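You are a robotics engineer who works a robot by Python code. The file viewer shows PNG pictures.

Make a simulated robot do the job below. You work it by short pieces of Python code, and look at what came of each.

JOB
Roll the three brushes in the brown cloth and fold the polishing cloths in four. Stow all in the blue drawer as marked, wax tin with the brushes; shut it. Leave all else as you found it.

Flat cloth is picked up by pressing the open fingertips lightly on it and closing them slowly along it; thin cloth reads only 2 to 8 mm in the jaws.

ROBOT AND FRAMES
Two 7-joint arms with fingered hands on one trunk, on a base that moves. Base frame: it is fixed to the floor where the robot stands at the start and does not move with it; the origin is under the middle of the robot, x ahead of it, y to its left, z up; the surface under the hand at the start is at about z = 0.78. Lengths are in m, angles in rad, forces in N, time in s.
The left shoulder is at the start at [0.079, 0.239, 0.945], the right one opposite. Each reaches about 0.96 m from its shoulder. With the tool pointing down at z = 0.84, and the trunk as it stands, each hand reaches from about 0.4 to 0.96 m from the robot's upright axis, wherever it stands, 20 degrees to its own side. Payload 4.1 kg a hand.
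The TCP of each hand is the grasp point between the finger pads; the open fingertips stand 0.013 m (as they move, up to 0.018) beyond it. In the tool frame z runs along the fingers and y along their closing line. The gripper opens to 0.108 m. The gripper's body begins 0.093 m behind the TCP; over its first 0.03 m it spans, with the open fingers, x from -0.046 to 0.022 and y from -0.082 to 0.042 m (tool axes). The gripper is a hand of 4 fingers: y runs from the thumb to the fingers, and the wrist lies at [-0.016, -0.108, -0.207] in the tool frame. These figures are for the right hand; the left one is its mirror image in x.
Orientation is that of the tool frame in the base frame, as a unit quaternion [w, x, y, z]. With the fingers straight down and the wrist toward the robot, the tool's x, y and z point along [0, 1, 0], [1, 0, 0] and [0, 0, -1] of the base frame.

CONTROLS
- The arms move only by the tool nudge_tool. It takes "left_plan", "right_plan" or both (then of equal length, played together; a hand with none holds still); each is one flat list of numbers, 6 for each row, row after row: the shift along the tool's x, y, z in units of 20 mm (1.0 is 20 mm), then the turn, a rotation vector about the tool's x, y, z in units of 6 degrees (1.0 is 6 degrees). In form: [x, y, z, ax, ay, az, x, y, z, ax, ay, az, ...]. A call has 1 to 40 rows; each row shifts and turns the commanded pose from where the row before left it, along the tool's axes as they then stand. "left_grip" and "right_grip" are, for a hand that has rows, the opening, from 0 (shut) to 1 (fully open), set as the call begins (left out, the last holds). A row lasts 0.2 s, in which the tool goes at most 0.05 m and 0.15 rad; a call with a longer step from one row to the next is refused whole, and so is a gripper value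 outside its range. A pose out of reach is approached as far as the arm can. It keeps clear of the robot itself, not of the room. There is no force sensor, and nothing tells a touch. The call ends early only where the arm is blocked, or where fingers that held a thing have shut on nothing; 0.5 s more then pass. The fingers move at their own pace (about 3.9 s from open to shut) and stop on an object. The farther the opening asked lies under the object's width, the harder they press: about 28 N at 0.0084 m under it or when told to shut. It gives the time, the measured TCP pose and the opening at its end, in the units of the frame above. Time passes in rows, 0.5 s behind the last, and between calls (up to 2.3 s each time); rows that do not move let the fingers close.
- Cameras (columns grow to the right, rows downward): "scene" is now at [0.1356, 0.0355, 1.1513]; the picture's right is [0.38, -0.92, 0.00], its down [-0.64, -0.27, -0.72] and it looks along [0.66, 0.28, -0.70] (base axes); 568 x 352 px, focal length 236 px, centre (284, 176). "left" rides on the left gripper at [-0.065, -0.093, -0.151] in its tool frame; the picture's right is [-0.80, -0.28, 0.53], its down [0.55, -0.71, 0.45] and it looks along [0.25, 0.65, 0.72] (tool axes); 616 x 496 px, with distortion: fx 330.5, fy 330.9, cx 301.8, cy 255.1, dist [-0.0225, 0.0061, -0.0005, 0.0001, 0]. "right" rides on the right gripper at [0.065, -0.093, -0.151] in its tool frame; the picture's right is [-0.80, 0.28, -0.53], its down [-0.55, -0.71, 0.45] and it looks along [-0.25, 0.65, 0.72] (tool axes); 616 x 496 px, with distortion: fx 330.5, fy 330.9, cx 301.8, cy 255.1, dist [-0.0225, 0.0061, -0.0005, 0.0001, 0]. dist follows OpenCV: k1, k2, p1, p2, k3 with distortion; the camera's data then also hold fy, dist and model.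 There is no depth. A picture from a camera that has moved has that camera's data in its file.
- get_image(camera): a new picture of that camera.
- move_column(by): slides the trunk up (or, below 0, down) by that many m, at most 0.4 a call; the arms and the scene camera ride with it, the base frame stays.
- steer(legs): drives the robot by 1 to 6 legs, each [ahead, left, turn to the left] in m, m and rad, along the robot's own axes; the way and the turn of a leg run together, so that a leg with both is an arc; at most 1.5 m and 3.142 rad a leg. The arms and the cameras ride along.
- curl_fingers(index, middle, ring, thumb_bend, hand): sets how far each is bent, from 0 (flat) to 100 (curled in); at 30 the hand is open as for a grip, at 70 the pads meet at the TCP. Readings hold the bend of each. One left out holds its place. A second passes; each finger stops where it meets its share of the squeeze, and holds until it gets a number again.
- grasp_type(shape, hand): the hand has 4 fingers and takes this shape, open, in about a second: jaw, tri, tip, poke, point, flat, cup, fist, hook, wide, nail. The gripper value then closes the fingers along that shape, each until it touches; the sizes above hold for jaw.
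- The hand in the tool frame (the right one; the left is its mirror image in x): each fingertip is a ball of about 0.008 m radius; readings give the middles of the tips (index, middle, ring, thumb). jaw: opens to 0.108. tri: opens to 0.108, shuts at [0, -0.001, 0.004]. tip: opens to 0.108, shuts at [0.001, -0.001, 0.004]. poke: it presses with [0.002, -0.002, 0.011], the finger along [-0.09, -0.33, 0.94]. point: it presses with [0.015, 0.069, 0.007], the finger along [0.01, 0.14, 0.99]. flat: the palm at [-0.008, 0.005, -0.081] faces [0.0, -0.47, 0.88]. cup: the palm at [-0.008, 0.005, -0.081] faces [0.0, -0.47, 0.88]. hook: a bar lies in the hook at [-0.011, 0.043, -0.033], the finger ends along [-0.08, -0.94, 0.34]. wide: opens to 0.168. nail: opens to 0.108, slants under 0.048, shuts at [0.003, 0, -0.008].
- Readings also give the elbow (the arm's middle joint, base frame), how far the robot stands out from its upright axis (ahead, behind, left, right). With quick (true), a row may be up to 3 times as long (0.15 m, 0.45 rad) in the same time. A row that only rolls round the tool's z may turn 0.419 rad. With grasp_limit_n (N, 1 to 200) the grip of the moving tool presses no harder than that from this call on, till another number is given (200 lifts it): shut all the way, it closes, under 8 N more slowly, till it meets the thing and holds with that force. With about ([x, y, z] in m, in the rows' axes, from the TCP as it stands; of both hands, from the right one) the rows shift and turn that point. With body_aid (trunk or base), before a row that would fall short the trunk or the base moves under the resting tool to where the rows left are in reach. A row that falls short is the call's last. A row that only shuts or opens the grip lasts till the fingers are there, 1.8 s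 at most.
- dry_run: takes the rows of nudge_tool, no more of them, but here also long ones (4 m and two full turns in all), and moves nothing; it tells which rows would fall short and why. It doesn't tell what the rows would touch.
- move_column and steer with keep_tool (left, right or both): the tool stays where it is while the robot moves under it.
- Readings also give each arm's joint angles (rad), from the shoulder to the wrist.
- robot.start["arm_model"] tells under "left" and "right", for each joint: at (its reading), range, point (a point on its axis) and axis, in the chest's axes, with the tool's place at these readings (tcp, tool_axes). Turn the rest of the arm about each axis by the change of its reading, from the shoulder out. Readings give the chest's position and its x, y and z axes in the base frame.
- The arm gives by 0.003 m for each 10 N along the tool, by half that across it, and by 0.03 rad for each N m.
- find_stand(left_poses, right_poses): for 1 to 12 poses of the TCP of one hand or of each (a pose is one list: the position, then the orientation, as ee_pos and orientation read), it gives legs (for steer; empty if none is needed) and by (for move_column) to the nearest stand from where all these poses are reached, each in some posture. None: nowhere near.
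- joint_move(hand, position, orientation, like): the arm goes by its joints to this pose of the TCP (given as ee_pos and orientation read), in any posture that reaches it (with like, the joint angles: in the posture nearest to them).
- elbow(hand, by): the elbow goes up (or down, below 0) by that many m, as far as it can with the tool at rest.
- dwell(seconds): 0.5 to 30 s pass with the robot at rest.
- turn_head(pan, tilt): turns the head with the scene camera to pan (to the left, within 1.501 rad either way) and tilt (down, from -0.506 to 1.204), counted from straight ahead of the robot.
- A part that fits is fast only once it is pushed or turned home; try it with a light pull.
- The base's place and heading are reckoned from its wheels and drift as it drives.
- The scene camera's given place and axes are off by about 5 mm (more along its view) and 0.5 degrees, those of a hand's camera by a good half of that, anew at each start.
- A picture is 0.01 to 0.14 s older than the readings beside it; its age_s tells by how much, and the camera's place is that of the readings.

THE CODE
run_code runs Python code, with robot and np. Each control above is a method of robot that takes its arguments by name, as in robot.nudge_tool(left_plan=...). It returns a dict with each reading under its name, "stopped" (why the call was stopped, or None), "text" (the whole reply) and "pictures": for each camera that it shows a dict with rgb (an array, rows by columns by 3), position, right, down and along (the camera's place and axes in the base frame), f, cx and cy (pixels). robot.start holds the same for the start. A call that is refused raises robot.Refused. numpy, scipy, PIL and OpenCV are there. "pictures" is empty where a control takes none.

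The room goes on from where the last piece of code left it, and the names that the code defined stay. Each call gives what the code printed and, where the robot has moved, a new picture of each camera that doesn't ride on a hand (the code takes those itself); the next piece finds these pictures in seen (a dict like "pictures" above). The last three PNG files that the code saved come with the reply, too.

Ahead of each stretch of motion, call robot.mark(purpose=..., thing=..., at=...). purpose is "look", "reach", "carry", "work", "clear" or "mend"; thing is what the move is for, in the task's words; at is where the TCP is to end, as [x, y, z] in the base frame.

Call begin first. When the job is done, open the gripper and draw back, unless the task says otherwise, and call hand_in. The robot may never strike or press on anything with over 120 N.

Request:
begin()

```text
The code runs in /workdir/runs/start0.
time: 0.0
left_ee_pos: [0.5246, 0.4244, 0.8641]
left_orientation: [0.001, 0.707, 0.707, -0.001]
left_gripper_width: 0.1078
left_shape: jaw
left_bend: [30.0, 30.0, 30.0, 30.0]
left_fingertips: [[-0.0097, 0.0602, 0.0042], [0.0105, 0.062, 0.0039], [0.0285, 0.0615, 0.0005], [0.0077, -0.0603, 0.0025]]
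left_joint angles: [0.405, 1.267, 0.145, 2.306, 1.229, -1.709, 0.759]
left_elbow: [0.192, 0.597, 0.862]
right_ee_pos: [0.562, -0.0096, 0.9032]
right_orientation: [0.0, 0.707, 0.707, 0.0]
right_gripper_width: 0.1078
right_shape: jaw
right_bend: [30.0, 30.0, 30.0, 30.0]
right_fingertips: [[0.0095, 0.0609, 0.004], [-0.0101, 0.0619, 0.0039], [-0.0287, 0.0624, -0.0003], [-0.0064, -0.061, 0.0018]]
right_joint angles: [1.714, 0.777, -1.073, 1.826, -1.888, 1.672, -1.773]
right_elbow: [0.439, -0.357, 1.074]
trunk travel left (down, up): [-0.449, 0.491]
robot x, y, heading: [-0.0034, 0.001, 0.0]
stands out: [0.64, 0.29, 0.68, 0.42]
chest position: [0.0035, 0.0014, 0.9425]
chest axes: [[1.0, -0.0001, -0.0037], [0.0001, 1.0, -0.0015], [0.0037, 0.0015, 1.0]]
head pan, tilt: [0.393, 0.766]
at 0 s; pictures: scene
```

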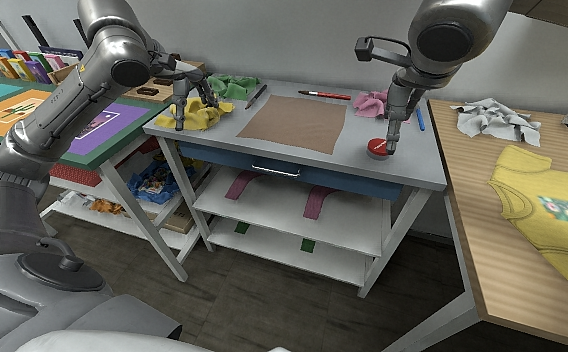

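```python
from PIL import Image
import cv2, os, json
print(robot.start.keys())
print(robot.start['arm_model'])
def save(p,name,s=1):
    im=Image.fromarray(p['rgb'].astype(np.uint8))
    if s!=1: im=im.resize((int(im.width*s),int(im.height*s)),Image.LANCZOS)
    im.save(name)
P={}
for c in ['scene','left','right']:
    r=robot.get_image(camera=c)
    P[c]=r['pictures'][c]
    print(c,{k:v for k,v in P[c].items() if k!='rgb'})
    save(P[c],c+'0.png',3 if c=='scene' else 2)
print(os.getcwd())
```

```text
dict_keys(['stopped', 'text', 'time', 'left_ee_pos', 'left_orientation', 'left_gripper_width', 'left_shape', 'left_bend', 'left_fingertips', 'left_joint angles', 'left_elbow', 'right_ee_pos', 'right_orientation', 'right_gripper_width', 'right_shape', 'right_bend', 'right_fingertips', 'right_joint angles', 'right_elbow', 'trunk travel left (down, up)', 'robot x, y, heading', 'stands out', 'chest position', 'chest axes', 'head pan, tilt', 'pictures', 'arm_model'])
{'left': {'at': [0.40527, 1.26641, 0.14539, 2.30541, 1.22801, -1.7085, 0.75992], 'range': [[-1.15192, 2.96706], [-0.40143, 2.56563], [-2.56563, 2.56563], [0.03491, 2.51327], [-2.86234, 2.86234], [-2.00713, 2.00713], [-3.00197, 3.00197]], 'point': [[0.0665, 0.1642, 0.0008], [0.0751, 0.2373, 0.0026], [0.1009, 0.3454, -0.0265], [0.1884, 0.5953, -0.0785], [0.2633, 0.5438, -0.0163], [0.4085, 0.4378, 0.1333], [0.4419, 0.4379, 0.0896]], 'axis': [[0.0011, -0.9549, -0.297], [0.9176, -0.1171, 0.3798], [-0.225, -0.9408, 0.2535], [0.4572, -0.3316, -0.8252], [-0.4877, 0.6825, -0.5444], [-0.5469, -0.7249, -0.4188], [-0.6071, -0.0011, 0.7946]], 'slides': [False, False, False, False, False, False, False], 'tcp': [0.5181, 0.4219, -0.073], 'tool_axes': [[-0.0007, 1.0, 0.0008], [1.0, 0.0007, 0.0067], [0.0067, 0.0008, -1.0]]}, 'right':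 {'at': [1.71479, 0.77685, -1.07303, 1.82492, -1.8881, 1.67203, -1.77378], 'range': [[-1.15192, 2.96706], [-0.40143, 2.56563], [-2.56563, 2.56563], [0.03491, 2.51327], [-2.86234, 2.86234], [-2.00713, 2.00713], [-3.00197, 3.00197]], 'point': [[0.0665, -0.1671, 0.0003], [0.088, -0.2334, 0.024], [0.1888, -0.2795, 0.0539], [0.4346, -0.3585, 0.1324], [0.4744, -0.2607, 0.1641], [0.4457, -0.0289, 0.1712], [0.4791, -0.0288, 0.1275]], 'axis': [[-0.0011, -0.9558, 0.2941], [0.1469, -0.291, -0.9454], [0.8783, -0.4012, 0.26], [-0.3463, -0.159, 0.9245], [0.0982, 0.974, 0.2042], [-0.7783, 0.203, -0.5941], [0.6071, 0.0017, -0.7947]], 'slides': [False, False, False, False, False, False, False], 'tcp': [0.5553, -0.0122, -0.035], 'tool_axes': [[0.0001, 1.0, 0.0022], [1.0, -0.0001, 0.0066], [0.0066, 0.0022, -1.0]]}}
scene {'position': array([0.1356, 0.0355, 1.1513]), 'right': array([ 0.3832, -0.9237,  0.    ]), 'down': array([-0.643 , -0.2668, -0.7179]), 'along': array([ 0.663 ,  0.2751, -0.6962]), 'f': 236.1, 'cx': 284.0, 'cy': 176.0, 'age_s': 0.026}
left {'position': array([0.4324, 0.3599, 1.0155]), 'right': array([-0.2814, -0.7988, -0.5317]), 'down': array([-0.7061,  0.5476, -0.4489]), 'along': array([ 0.6498,  0.2491, -0.7181]), 'f': 330.5, 'cx': 301.8, 'cy': 255.1, 'fy': 330.9, 'dist': array([-0.0225,  0.0061, -0.0005,  0.0001,  0.    ]), 'model': 'radial', 'age_s': 0.046}
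right {'position': array([0.4684, 0.0564, 1.0532]), 'right': array([ 0.2835, -0.7977,  0.5324]), 'down': array([-0.705 , -0.5497, -0.4482]), 'along': array([ 0.6501, -0.2482, -0.7181]), 'f': 330.5, 'cx': 301.8, 'cy': 255.1, 'fy': 330.9, 'dist': array([-0.0225,  0.0061, -0.0005,  0.0001,  0.    ]), 'model': 'radial', 'age_s': 0.039}
/workdir/runs/start0
at 0 s; pictures: scene0.png, left0.png, right0.png
```

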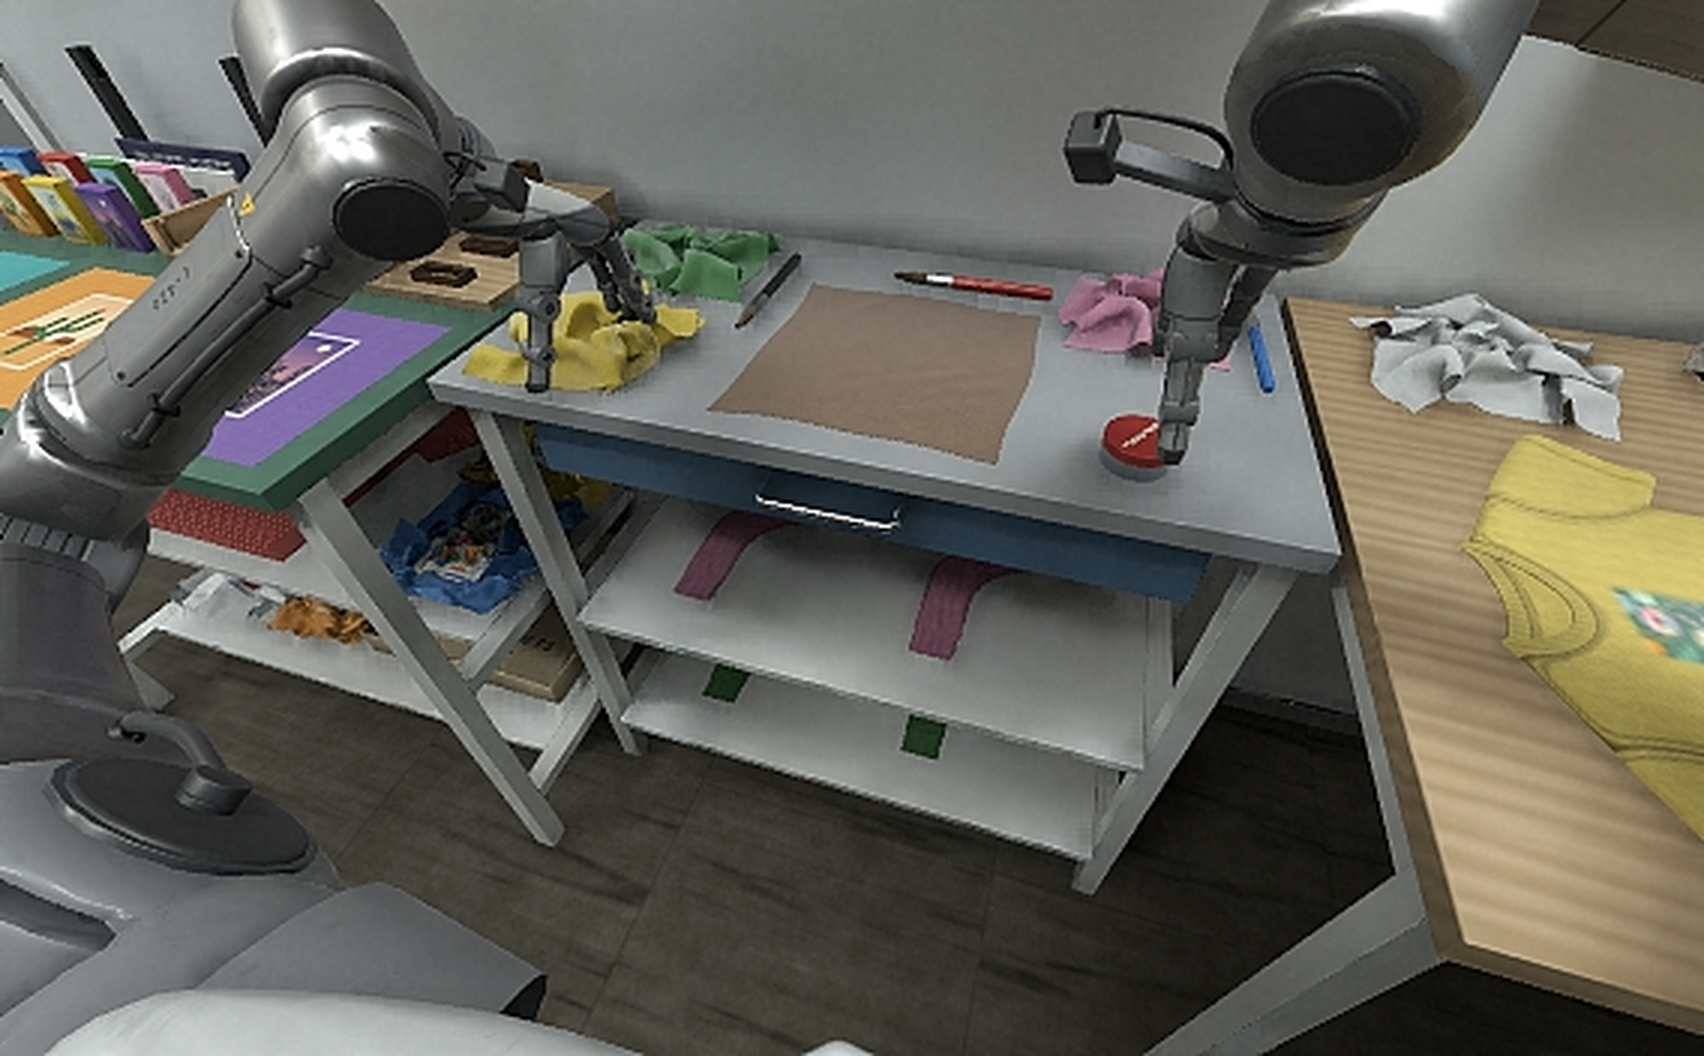

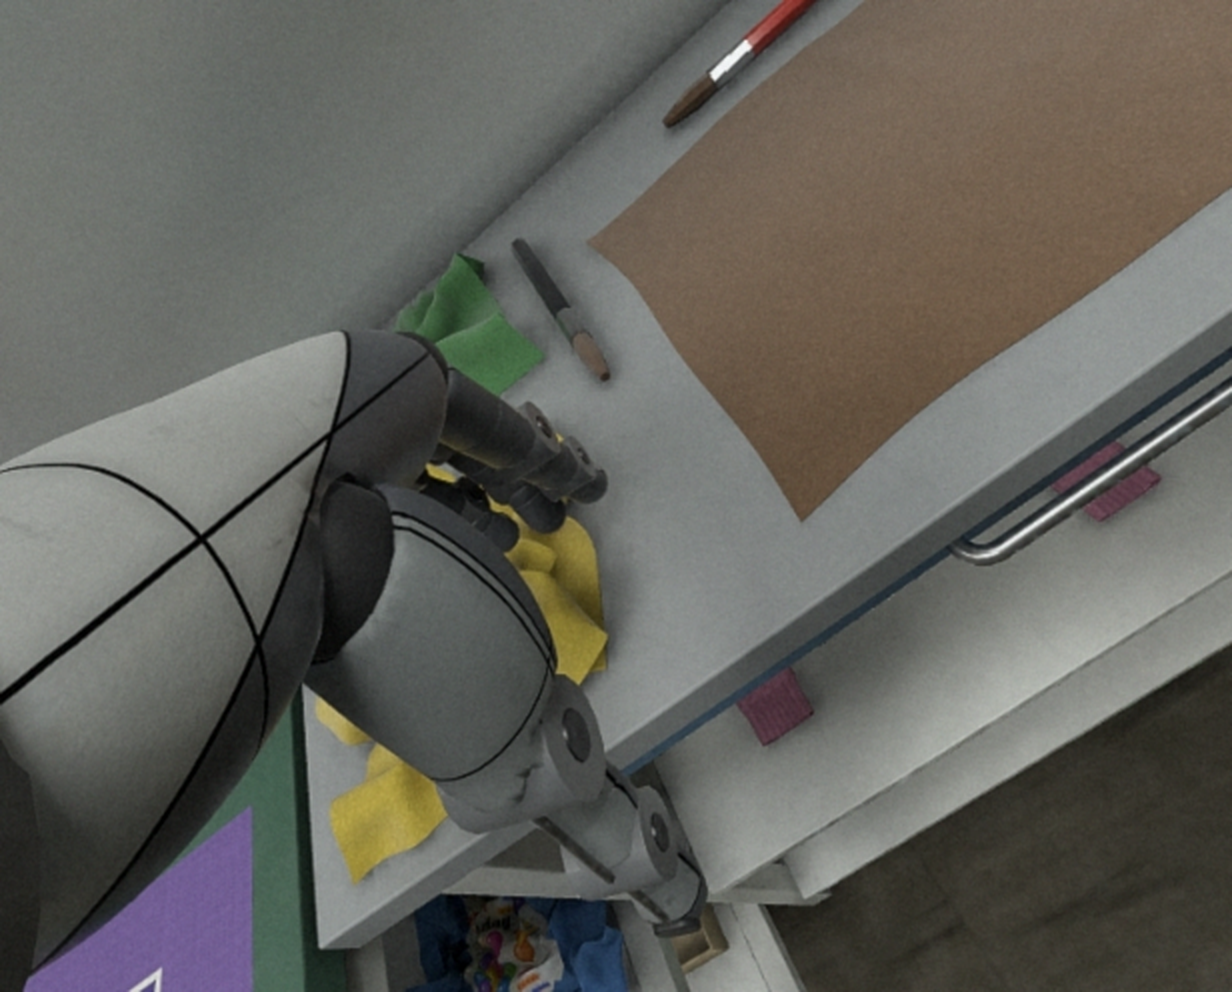

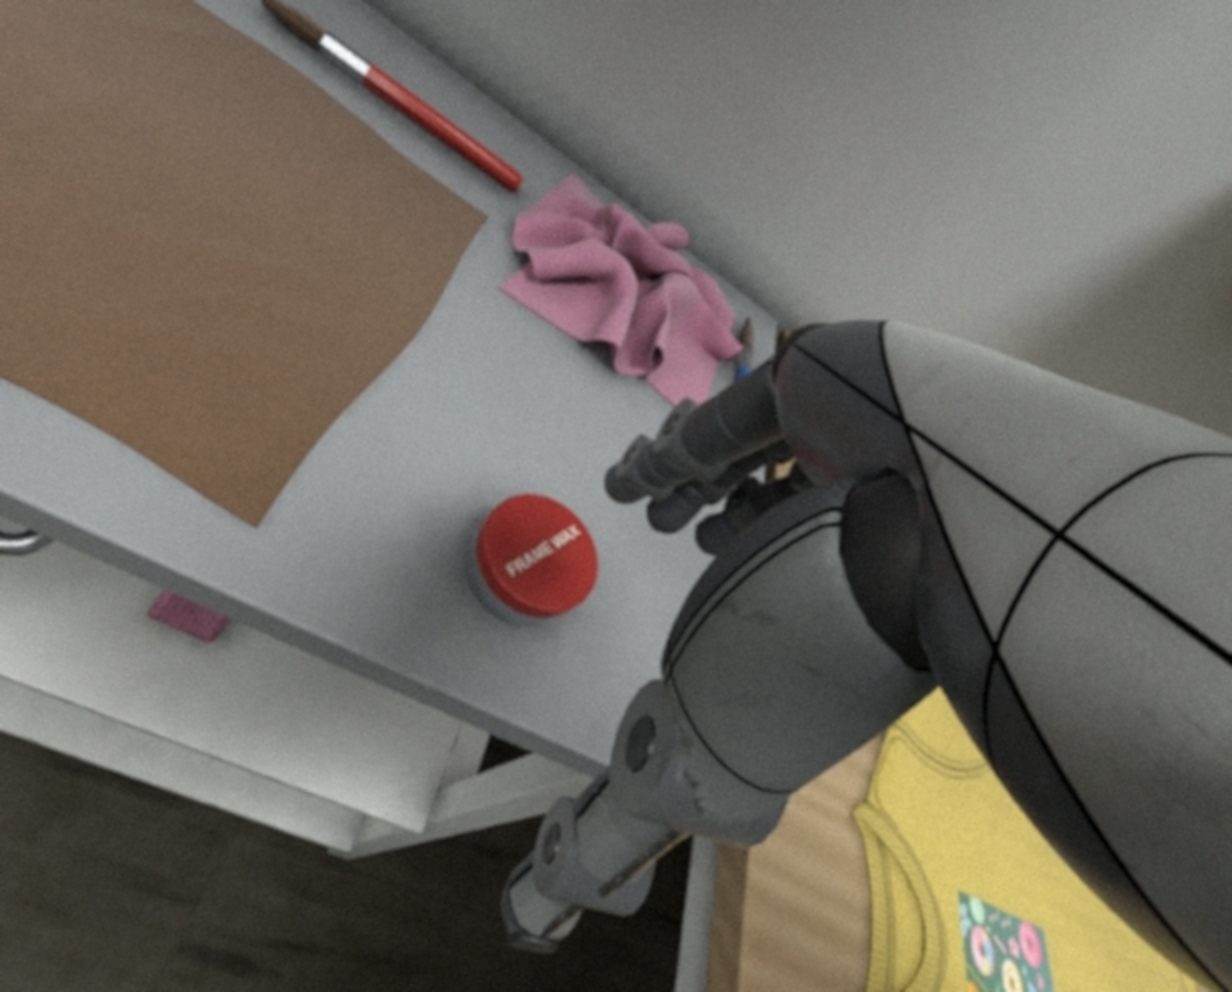

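```python
from scipy.spatial.transform import Rotation as Rot
def ray(p,u,v):
    if 'dist' in p and p.get('dist') is not None:
        K=np.array([[p['f'],0,p['cx']],[0,p.get('fy',p['f']),p['cy']],[0,0,1]])
        x,y=cv2.undistortPoints(np.array([[[u,v]]],float),K,np.array(p['dist']))[0,0]
    else:
        x,y=(u-p['cx'])/p['f'],(v-p['cy'])/p['f']
    d=np.array(p['right'])*x+np.array(p['down'])*y+np.array(p['along'])
    return np.array(p['position']),d/np.linalg.norm(d)
def onz(p,u,v,z=0.78,s=1):
    o,d=ray(p,(u+0.5)/s-0.5 if s!=1 else u,(v+0.5)/s-0.5 if s!=1 else v); return o+d*(z-o[2])/d[2]
def proj(p,X):
    X=np.asarray(X,float); D=X-np.array(p['position'])
    x=D@np.array(p['right']);y=D@np.array(p['down']);z=D@np.array(p['along'])
    x=x/z;y=y/z
    if 'dist' in p and p.get('dist') is not None:
        k1,k2,p1,p2,k3=p['dist'];r2=x*x+y*y
        rad=1+k1*r2+k2*r2*r2+k3*r2**3
        x,y=x*rad+2*p1*x*y+p2*(r2+2*x*x),y*rad+p1*(r2+2*y*y)+2*p2*x*y
    u=p['f']*x+p['cx'];v=p.get('fy',p['f'])*y+p['cy']
    u=np.where(z>0.01,u,-1e4)
    return np.stack([u,v],-1)
def tri(obs):
    A=np.zeros((3,3));b=np.zeros(3);rs=[]
    for p,u,v,s in obs:
        o,d=ray(p,(u+0.5)/s-0.5,(v+0.5)/s-0.5);M=np.eye(3)-np.outer(d,d);A+=M;b+=M@o;rs.append((o,M))
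    X=np.linalg.solve(A,b)
    return X.round(4),[round(float(np.linalg.norm(M@(X-o))),4) for o,M in rs]
def ortho(p,name=None,z=0.78,xr=(0.40,0.95),yr=(-0.25,0.70),res=0.0007,grid=0.05):
    xs=np.arange(xr[1],xr[0],-res);ys=np.arange(yr[1],yr[0],-res)
    Y,X=np.meshgrid(ys,xs)
    uv=proj(p,np.stack([X,Y,np.full_like(X,z)],-1)).astype(np.float32)
    im=cv2.remap(p['rgb'].astype(np.uint8),uv[...,0],uv[...,1],cv2.INTER_CUBIC)
    im=np.ascontiguousarray(im)
    if grid:
        ov=im.copy()
        for x in np.arange(np.ceil(xr[0]/grid)*grid,xr[1],grid):
            r=int(round((xr[1]-x)/res));cv2.line(ov,(0,r),(im.shape[1],r),(255,255,255),1)
        for y in np.arange(np.ceil(yr[0]/grid)*grid,yr[1],grid):
            c=int(round((yr[1]-y)/res));cv2.line(ov,(c,0),(c,im.shape[0]),(255,255,255),1)
        im=cv2.addWeighted(im,0.75,ov,0.25,0)
        for x in np.arange(np.ceil(xr[0]/grid)*grid,xr[1],grid):
            r=int(round((xr[1]-x)/res));cv2.putText(im,'%.2f'%x,(2,r-2),0,0.45,(0,255,255),1)
        for y in np.arange(np.ceil(yr[0]/grid)*grid,yr[1],grid):
            c=int(round((yr[1]-y)/res));cv2.putText(im,'%.2f'%y,(c+2,12),0,0.45,(0,255,255),1)
    if name: Image.fromarray(im).save(name)
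    return im
S,L,R=P['scene'],P['left'],P['right']
print('near left',tri([(S,708,408,3),(L,803,521,2)]))
print('far left',tri([(S,813,285,3),(L,587,242,2)]))
print('near right',tri([(S,997,463,3),(R,257,527,2)]))
print('far right',tri([(S,1040,316,3),(R,487,216,2)]))
print('red tip',tri([(S,895,275,3),(L,666,124,2),(R,265,2,2)]))
print('red end',tri([(S,1051,293,3),(R,518,183,2)]))
print('table corner',tri([(S,429,379,3),(L,319,948,2)]))
print('handle left',tri([(S,757,497,3),(L,980,557,2)]))
print('handle right',tri([(S,895,527,3),(R,22,545,2)]))
ortho(S,'o1.png');ortho(L,'o2.png');ortho(R,'o3.png')
```

```text
near left (array([0.58  , 0.3635, 0.7824]), [0.0017, 0.0017])
far left (array([0.8477, 0.3807, 0.7835]), [0.0024, 0.0024])
near right (array([0.5936, 0.0987, 0.7913]), [0.001, 0.001])
far right (array([0.8823, 0.121 , 0.7764]), [0.0015, 0.0015])
red tip (array([0.8894, 0.295 , 0.7929]), [0.0023, 0.0007, 0.0016])
red end (array([0.9354, 0.1204, 0.7797]), [0.0011, 0.0011])
table corner (array([0.5212, 0.6387, 0.784 ]), [0.0036, 0.0036])
handle left (array([0.5606, 0.3102, 0.7096]), [0.0009, 0.0009])
handle right (array([0.5679, 0.1758, 0.7154]), [0.0014, 0.0014])
at 0 s; pictures: o1.png, o2.png, o3.png
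```

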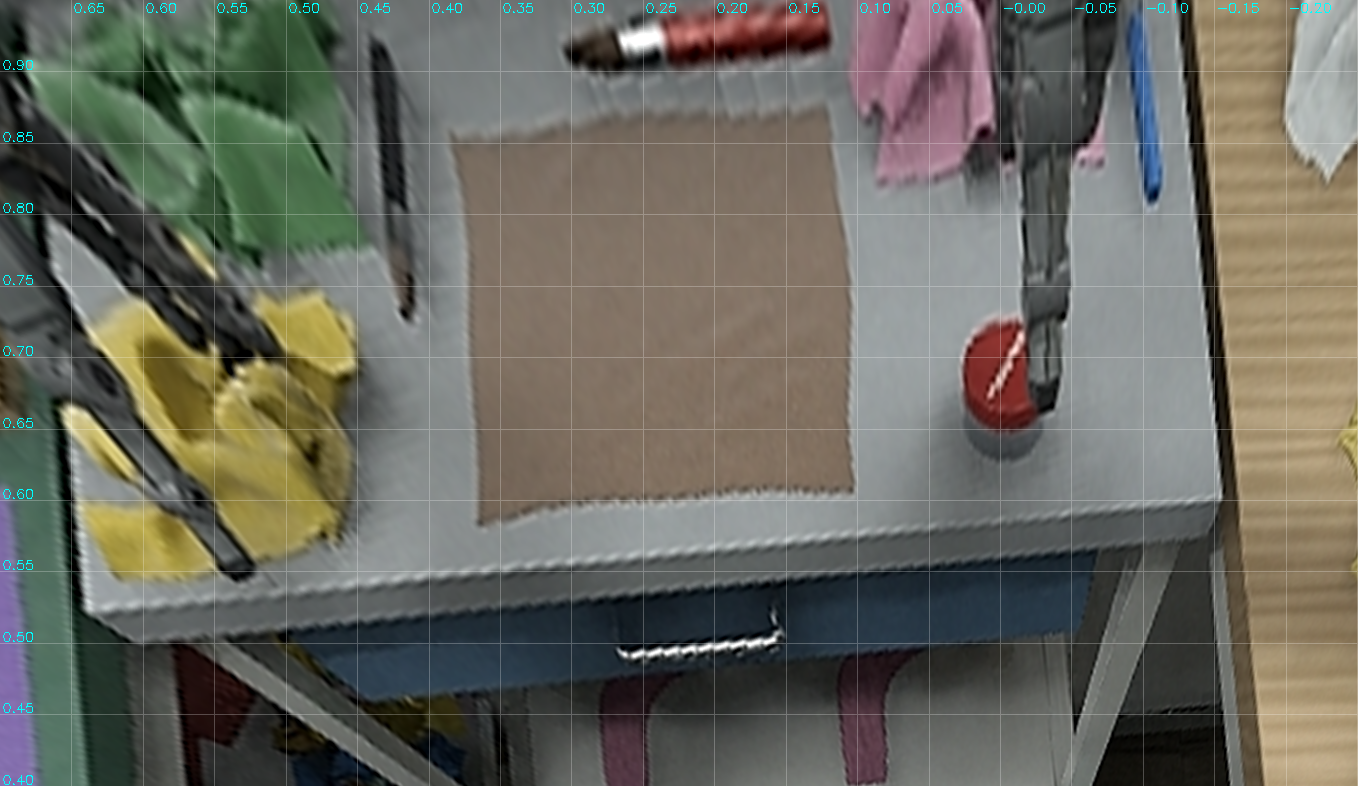

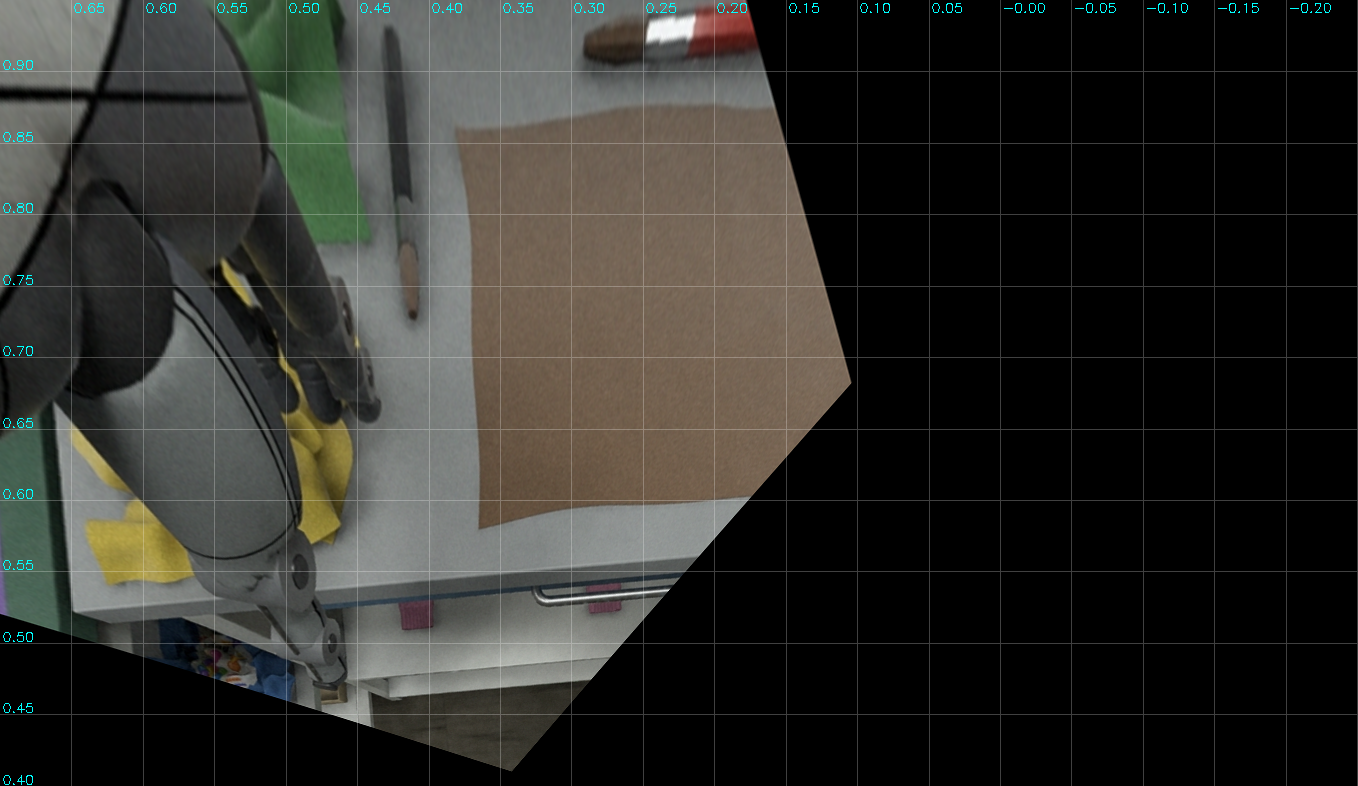

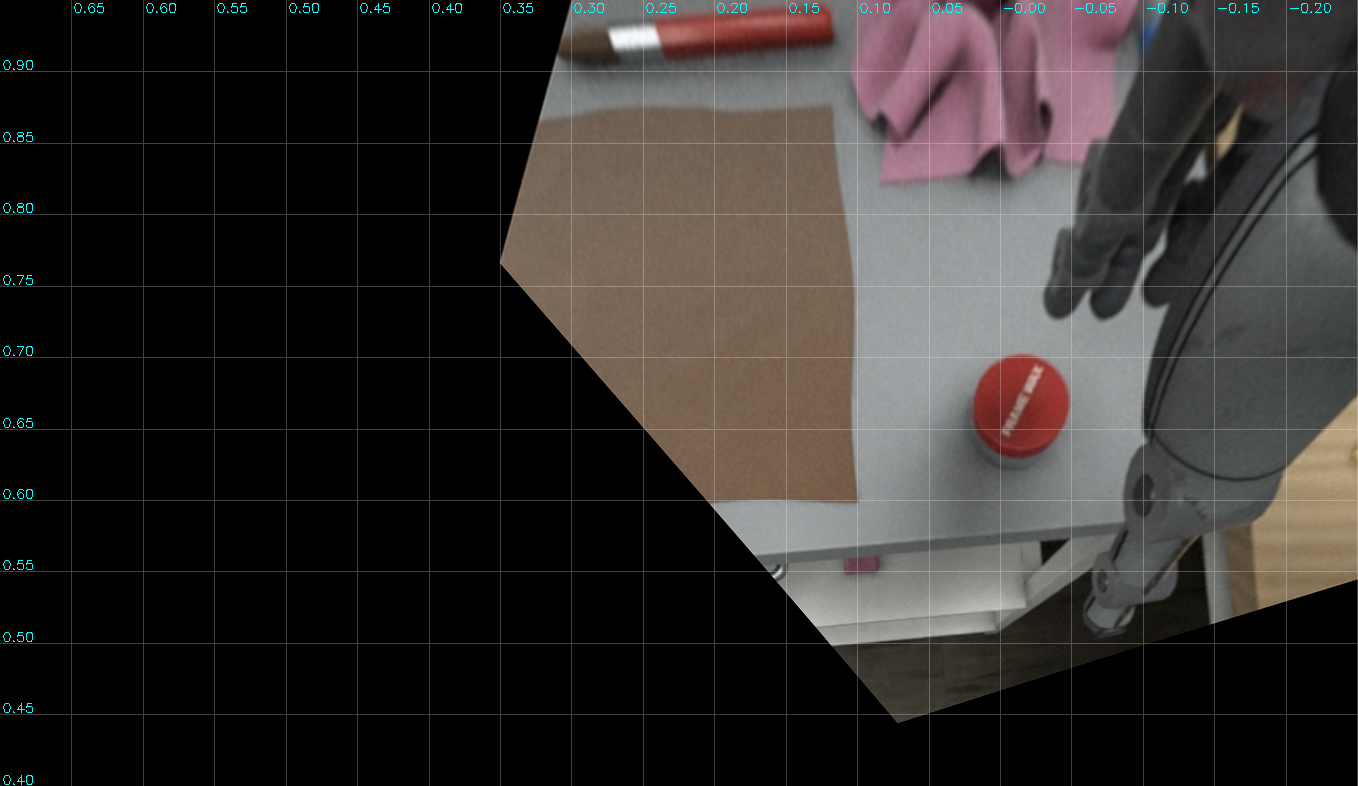

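```python
import datetime
a=onz(S,429,379,0.78,3);b=onz(S,1340,551,0.78,3);print(a,b)
print('L edge',onz(L,319,948,0.78,2),onz(L,1232,322,0.78,2),'R edge',onz(R,0,492,0.78,2),onz(R,600,768,0.78,2))
print('far right corner',onz(S,1279,296,0.78,3),'far edge',onz(R,365,0,0.78,2),onz(R,778,322,0.78,2),onz(L,730,0,0.78,2),onz(L,400,315,0.78,2))
print('right table corner',onz(S,1462,945,0.78,3),'left table corner',onz(S,262,497,0.78,3))
AM=robot.start['arm_model']
def fk(side,q):
    m=AM[side];T=np.eye(4);pts=[]
    for i in range(7):
        ax=np.array(m['axis'][i]);ax=ax/np.linalg.norm(ax);p=np.array(m['point'][i])
        pts.append(T[:3,:3]@p+T[:3,3])
        Rm=Rot.from_rotvec(ax*(q[i]-m['at'][i])).as_matrix()
        Ti=np.eye(4);Ti[:3,:3]=Rm;Ti[:3,3]=p-Rm@p;T=T@Ti
    E=np.eye(4);E[:3,:3]=Rot.from_matrix(np.array(m['tool_axes']).T).as_matrix();E[:3,3]=m['tcp']
    return T@E,np.array(pts)
for s in ['left','right']:
    T,pts=fk(s,AM[s]['at']);print(s,np.linalg.norm(pts[3]-pts[1]),np.linalg.norm(pts[5]-pts[3]), T[:3,:3].T@(pts[5]-T[:3,3]))
print([m for m in dir(robot) if not m.startswith('_')])
ortho(S,'o1.png',xr=(0.2,1.1),yr=(-0.4,0.9),res=0.001)
```

```text
[0.52437737 0.63904819 0.78      ] [ 0.60405513 -0.1548209   0.78      ]
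L edge [0.52223446 0.64882374 0.78      ] [0.55691678 0.21442852 0.78      ] R edge [0.5610884  0.17200219 0.78      ] [ 0.58213821 -0.08312353  0.78      ]
far right corner [ 1.02743842 -0.12001574  0.78      ] far edge [1.00065566 0.28616375 0.78      ] [ 1.03149517 -0.12685828  0.78      ] [1.00645494 0.19371649 0.78      ] [0.9629929  0.54724131 0.78      ]
right table corner [ 0.33982111 -0.18897285  0.78      ] left table corner [0.34386454 0.62726173 0.78      ]
left 0.3841589514771197 0.3436706271999398 [ 0.01614156 -0.10820419 -0.20701682]
right 0.3840991148128306 0.3320614551555179 [-0.01625643 -0.10823496 -0.2069551 ]
['Refused', 'start']
at 0 s; pictures: o1.png
```

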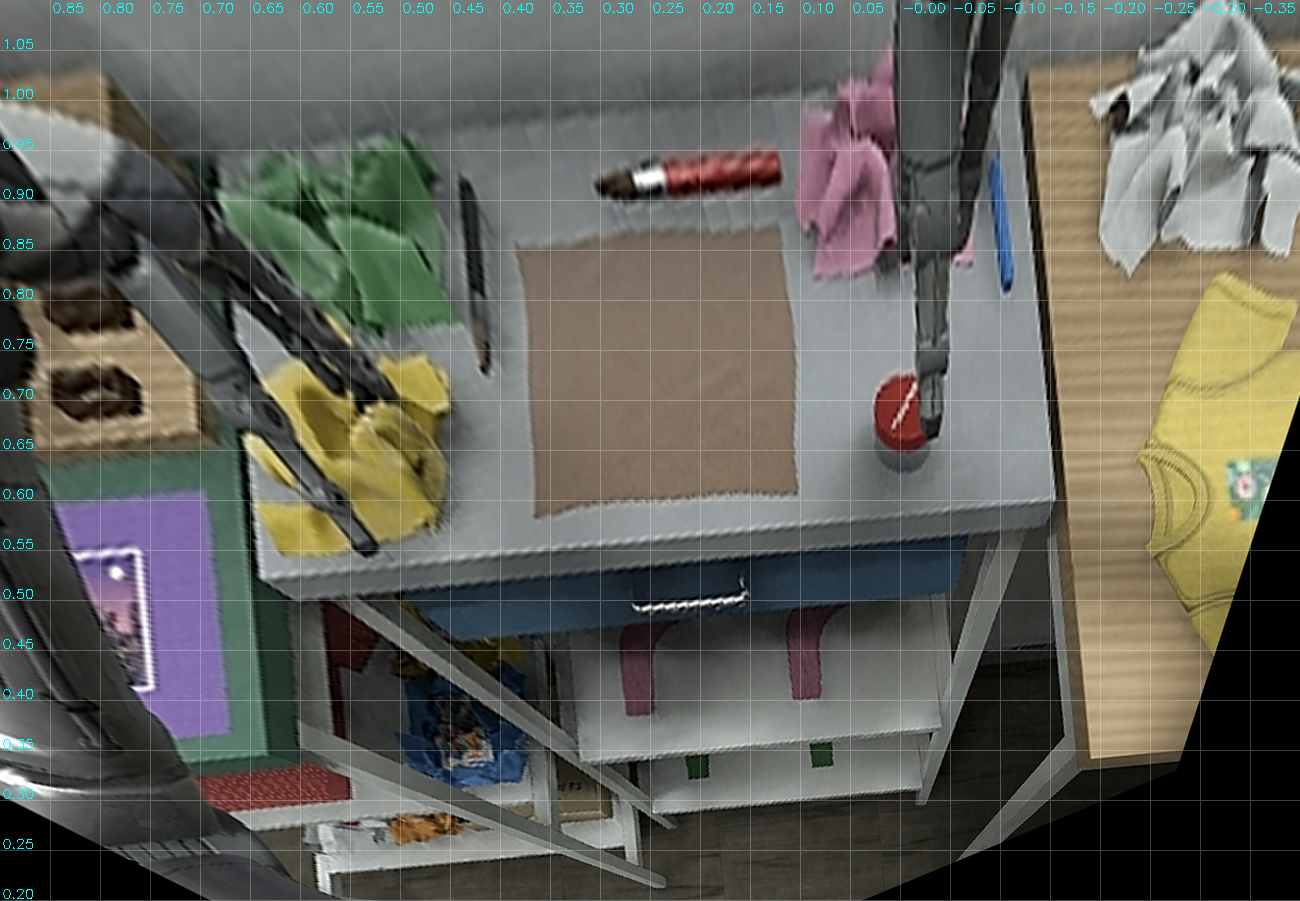

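```python
from scipy.optimize import least_squares
R0=np.array([[0,1,0],[1,0,0],[0,0,-1.]]).T
def ori(yaw=0,pitch=0,roll=0):
    # degrees; yaw about z (left +), pitch + = fingers point forward, roll + = fingers point to the left; robot-aligned frame
    return Rot.from_euler('z',yaw,degrees=True).as_matrix()@Rot.from_euler('y',-pitch,degrees=True).as_matrix()@Rot.from_euler('x',roll,degrees=True).as_matrix()@R0
def ik(side,p,Rm,q0,w=0.002):
    rg=np.array(AM[side]['range']);mid=rg.mean(1);half=(rg[:,1]-rg[:,0])/2
    def f(q):
        T,_=fk(side,q)
        return np.r_[T[:3,3]-p,0.3*Rot.from_matrix(T[:3,:3]@Rm.T).as_rotvec(),w*((q-mid)/half)**3]
    r=least_squares(f,np.clip(q0,rg[:,0]+1e-3,rg[:,1]-1e-3),bounds=(rg[:,0],rg[:,1]),max_nfev=60)
    return r.x,np.linalg.norm(r.fun[:6]),np.min(np.minimum(r.x-rg[:,0],rg[:,1]-r.x))
for h in [0.0,0.15,0.3]:
    print('trunk',h)
    for side,sg in [('left',1),('right',-1)]:
        out=[]
        for (x,y,yaw,pit) in [(0.47,0.12,0,0),(0.47,0.12,0,30),(0.55,0.06,0,-40),(0.7,0.06,0,-40),(0.8,0.12,0,0),(0.8,0.0,0,0),(0.8,0.15,-90,0),(0.8,0.36,-90,0),(0.8,0.36,90,0),(0.55,0.12,-90,0),(0.55,-0.15,-45,0),(0.75,-0.15,-45,0)]:
            q,e,m=ik(side,np.array([x,sg*y,0.795-0.9425-h]),ori(sg*yaw,pit),np.array(AM[side]['at']))
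            out.append('%.0f/%.2f/%.2f'%(e*1000,m,fk(side,q)[1][3][2]+0.9425+h))
        print(side,out)
```

```text
trunk 0.0
left ['35/0.00/0.86', '18/0.00/0.61', '0/0.63/1.09', '0/0.48/1.04', '0/0.84/0.99', '0/0.80/1.00', '1/0.34/0.98', '30/0.26/0.98', '0/0.28/1.01', '0/0.45/0.96', '0/0.52/1.01', '0/0.72/0.97']
right ['0/0.21/1.13', '23/0.00/1.25', '0/0.58/1.07', '0/0.31/1.02', '0/0.64/1.04', '0/0.73/1.04', '10/0.00/1.00', '39/0.00/1.00', '0/0.38/1.03', '0/0.00/1.25', '0/0.66/1.09', '21/0.00/1.00']
trunk 0.15
left ['0/0.00/0.91', '0/0.12/0.71', '0/0.68/1.13', '0/0.61/1.09', '0/0.90/1.02', '0/0.80/1.02', '7/0.33/1.05', '35/0.33/1.06', '0/0.31/1.03', '0/0.49/1.02', '0/0.61/1.01', '0/0.62/1.03']
right ['0/0.21/1.17', '0/0.10/1.21', '0/0.72/1.12', '0/0.30/1.08', '0/0.76/1.12', '0/0.79/1.11', '15/0.00/1.07', '44/0.00/1.07', '0/0.31/1.09', '0/0.05/1.30', '0/0.80/1.17', '21/0.00/1.08']
trunk 0.3
left ['0/0.37/0.87', '0/0.51/0.88', '0/0.77/1.15', '0/0.60/1.13', '0/0.82/1.06', '0/0.60/1.08', '36/0.33/1.13', '63/0.33/1.13', '12/0.33/1.12', '0/0.69/1.07', '0/0.68/1.02', '0/0.42/1.10']
right ['0/0.17/1.19', '0/0.03/1.20', '0/0.76/1.16', '3/0.00/1.14', '0/0.73/1.17', '0/0.47/1.15', '45/0.00/1.14', '71/0.00/1.14', '20/0.00/1.15', '0/0.11/1.31', '0/0.59/1.20', '39/0.00/1.15']
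at 0 s; pictures: none, as the robot has not moved
```

```python
def show(r,keys=('left','right')):
    print('t',r['time'],'stopped',r['stopped'],'base',r.get('robot x, y, heading'))
    for s in keys:
        print(s,r[s+'_ee_pos'],r[s+'_orientation'],'w',r[s+'_gripper_width'],r[s+'_shape'],'q',r[s+'_joint angles'],'elb',r[s+'_elbow'])
robot.mark(purpose='reach',thing='work table with the brushes and cloths',at=[0.58,0.67,1.04])
r=robot.move_column(by=0.18);show(r)
r=robot.steer(legs=[[0.098,0.2,0.082]]);show(r)
r=robot.turn_head(pan=0.0,tilt=0.85);show(r)
print(r['text'])
for c in ['scene','left','right']:
    P[c]=robot.get_image(camera=c)['pictures'][c]
    save(P[c],c+'1.png',3 if c=='scene' else 2)
```

```text
t 2.8 stopped None base [-0.0034, 0.001, 0.0]
left [0.5248, 0.4247, 1.0429] [0.0, 0.707, 0.707, -0.002] w 0.1078 jaw q [0.403, 1.265, 0.147, 2.307, 1.229, -1.71, 0.761] elb [0.191, 0.597, 1.042]
right [0.5622, -0.0095, 1.0824] [0.0, 0.707, 0.707, -0.001] w 0.1078 jaw q [1.716, 0.777, -1.073, 1.827, -1.887, 1.672, -1.773] elb [0.438, -0.357, 1.254]
t 5.1 stopped None base [0.0875, 0.2016, 0.084]
left [0.5763, 0.6711, 1.0446] [0.001, 0.677, 0.736, -0.002] w 0.1078 jaw q [0.405, 1.267, 0.148, 2.307, 1.23, -1.712, 0.763] elb [0.231, 0.816, 1.042]
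right [0.6496, 0.2418, 1.0832] [0.0, 0.678, 0.735, -0.001] w 0.1078 jaw q [1.716, 0.778, -1.073, 1.826, -1.887, 1.674, -1.773] elb [0.555, -0.114, 1.254]
t 6.4 stopped None base [0.0875, 0.2016, 0.084]
left [0.5766, 0.6718, 1.0442] [0.001, 0.677, 0.736, -0.002] w 0.1078 jaw q [0.405, 1.267, 0.148, 2.307, 1.23, -1.71, 0.761] elb [0.231, 0.816, 1.042]
right [0.6499, 0.2425, 1.083] [0.0, 0.678, 0.735, -0.001] w 0.1078 jaw q [1.716, 0.777, -1.073, 1.826, -1.887, 1.674, -1.773] elb [0.555, -0.114, 1.254]
time: 6.4
left_ee_pos: [0.5766, 0.6718, 1.0442]
left_orientation: [0.001, 0.677, 0.736, -0.002]
left_gripper_width: 0.1078
left_shape: jaw
left_bend: [30.0, 30.0, 30.0, 30.0]
left_fingertips: [[-0.0097, 0.0602, 0.0042], [0.0105, 0.062, 0.0039], [0.0285, 0.0615, 0.0005], [0.0077, -0.0603, 0.0025]]
left_joint angles: [0.405, 1.267, 0.148, 2.307, 1.23, -1.71, 0.761]
left_elbow: [0.231, 0.816, 1.042]
right_ee_pos: [0.6499, 0.2425, 1.083]
right_orientation: [0.0, 0.678, 0.735, -0.001]
right_gripper_width: 0.1078
right_shape: jaw
right_bend: [30.0, 30.0, 30.0, 30.0]
right_fingertips: [[0.0095, 0.0609, 0.004], [-0.0101, 0.0619, 0.0039], [-0.0287, 0.0624, -0.0003], [-0.0064, -0.061, 0.0018]]
right_joint angles: [1.716, 0.777, -1.073, 1.826, -1.887, 1.674, -1.773]
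right_elbow: [0.555, -0.114, 1.254]
trunk travel left (down, up): [-0.629, 0.311]
robot x, y, heading: [0.0875, 0.2016, 0.084]
stands out: [0.64, 0.29, 0.68, 0.42]
chest position: [0.0929, 0.2075, 1.1222]
chest axes: [[0.9966, 0.0823, -0.0037], [-0.0823, 0.9966, -0.0015], [0.0035, 0.0018, 1.0]]
head pan, tilt: [0.0, 0.848]
at 6 s; pictures: scene, scene1.png, left1.png, right1.png
```

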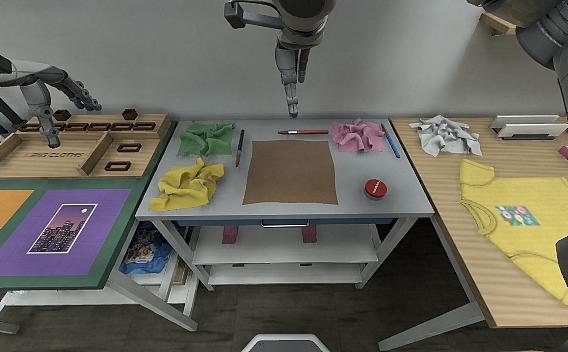

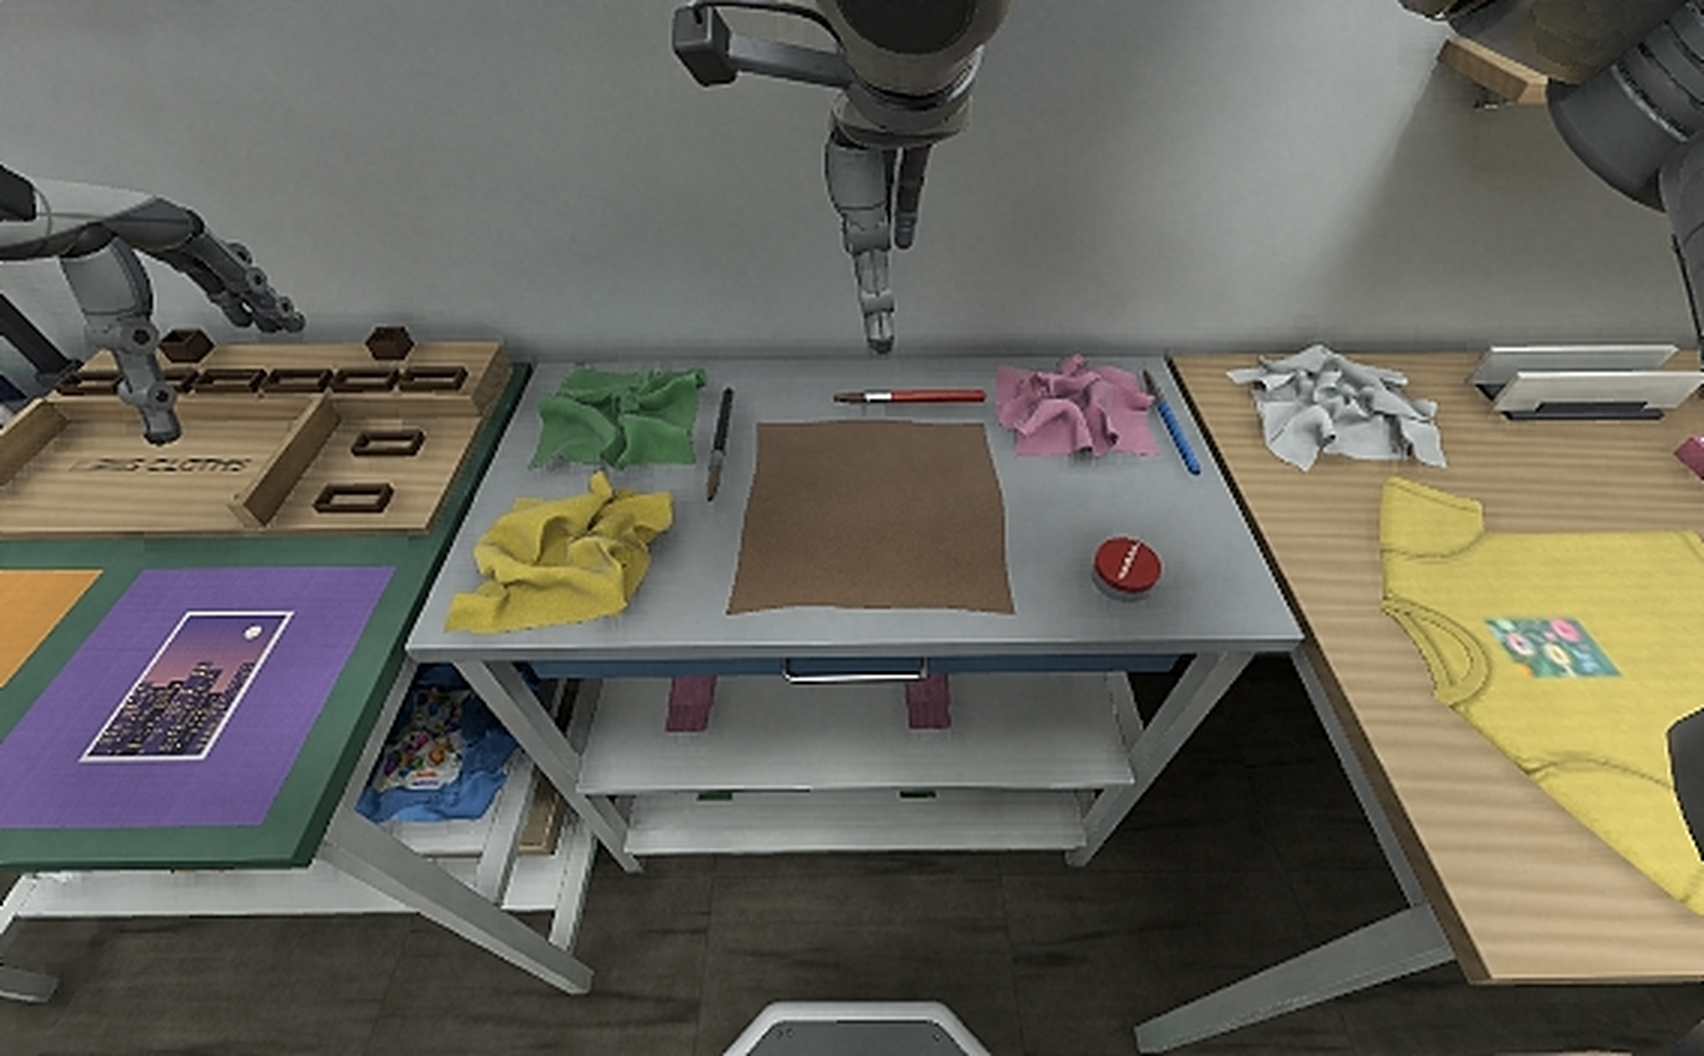

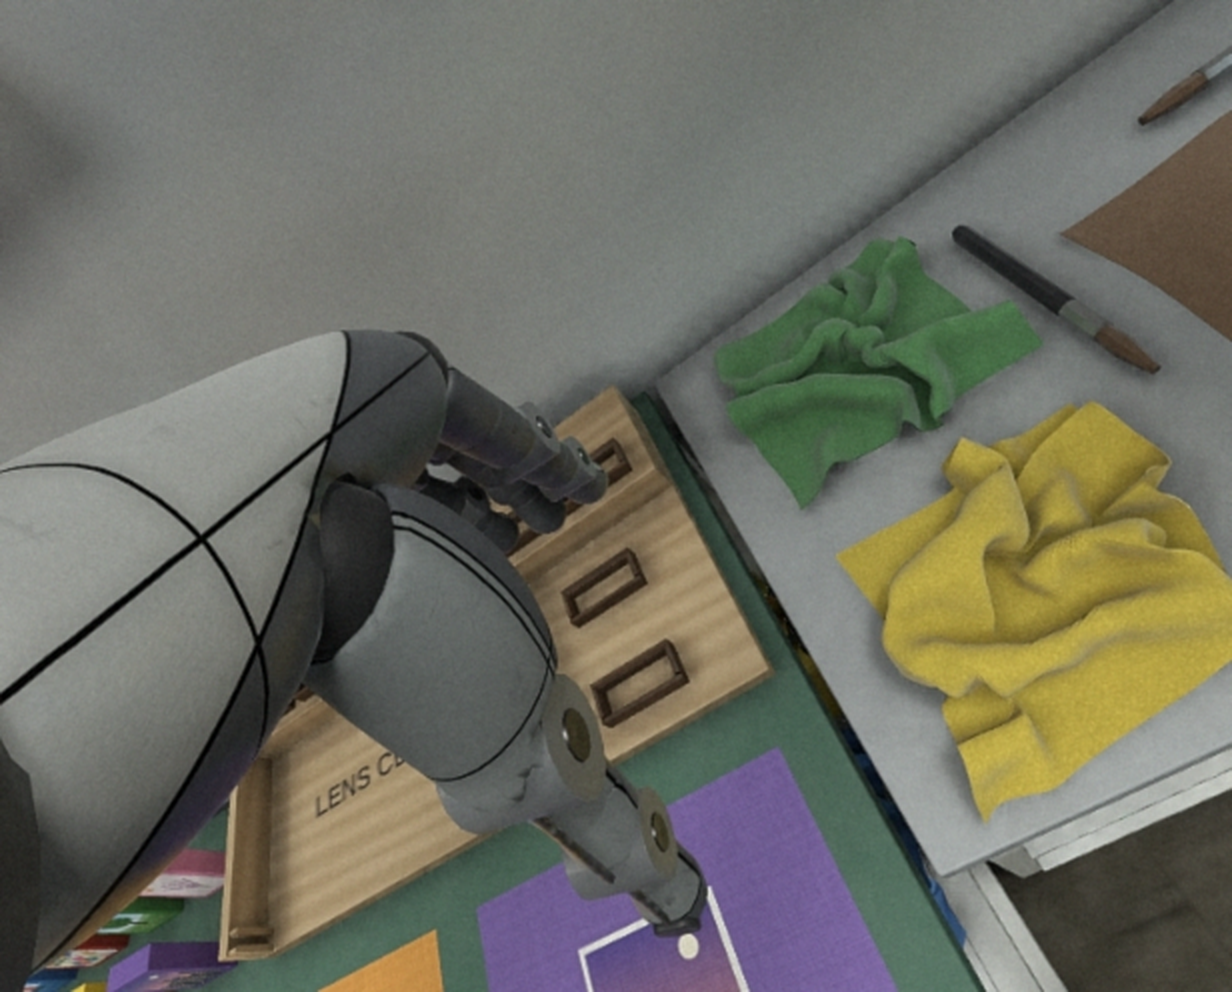

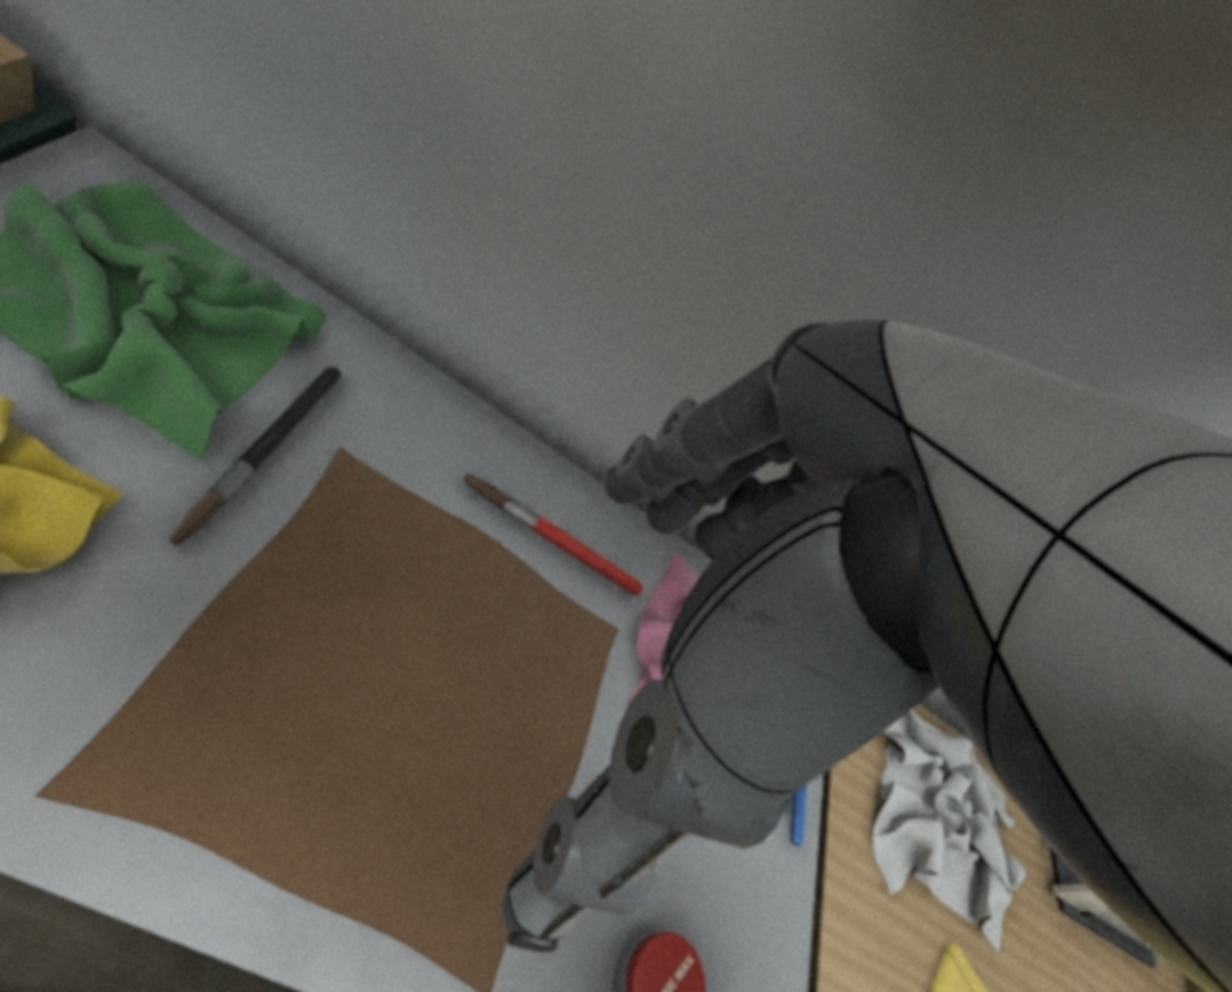

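```python
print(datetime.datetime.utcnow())
HD=0.084; OW=np.array([0.0875,0.2016,0.0])
RW=Rot.from_euler('z',HD).as_matrix()
def w2b(p): return RW@np.asarray(p,float)+OW
def b2w(p): return RW.T@(np.asarray(p,float)-OW)
def picW(p):
    q=dict(p);q['position']=b2w(p['position'])
    for k in ['right','down','along']: q[k]=RW.T@np.array(p[k])
    return q
HIST=[]
def cam(c,name=None,s=2):
    global last
    r=robot.get_image(camera=c);p=picW(r['pictures'][c]);p['cam']=c;HIST.append(p)
    if 'left_ee_pos' in r: last=r
    if name: save(p,name,s)
    return p
S1,L1,R1=cam('scene'),cam('left'),cam('right')
print(last.keys())
print('black tip',tri([(S1,710,499,3),(L1,1157,369,2),(R1,175,541,2)]))
print('black end',tri([(S1,728,390,3),(L1,957,232,2),(R1,335,372,2)]))
print('red tip',tri([(S1,835,397,3),(L1,1140,122,2),(R1,467,478,2)]))
print('red end',tri([(S1,985,397,3),(R1,640,591,2)]))
print('blue end',tri([(S1,1197,471,3),(R1,798,842,2)]))
print('brown FL',tri([(S1,757,422,3),(L1,1060,234,2),(R1,341,448,2)]))
print('brown FR',tri([(S1,984,423,3),(R1,618,628,2)]))
print('brown NL',tri([(S1,726,613,3),(R1,38,795,2)]))
print('green NR',tri([(S1,696,463,3),(L1,1043,342,2),(R1,201,457,2)]))
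print('table FL',tri([(S1,533,362,3),(L1,655,381,2),(R1,90,126,2)]))
print('table NL',tri([(S1,407,649,3),(L1,942,874,2)]))
XR=(0.42,0.95);YR=(-0.45,0.45)
ortho(S1,'o1.png',xr=XR,yr=YR,res=0.0006);ortho(L1,'o2.png',xr=XR,yr=YR,res=0.0006);ortho(R1,'o3.png',xr=XR,yr=YR,res=0.0006)
```

```text
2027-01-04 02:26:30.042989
Traceback (most recent call last):
  File "code6", line 19, in <module>
    print(last.keys())
          ^^^^
NameError: name 'last' is not defined
at 6 s; pictures: none, as the robot has not moved
```

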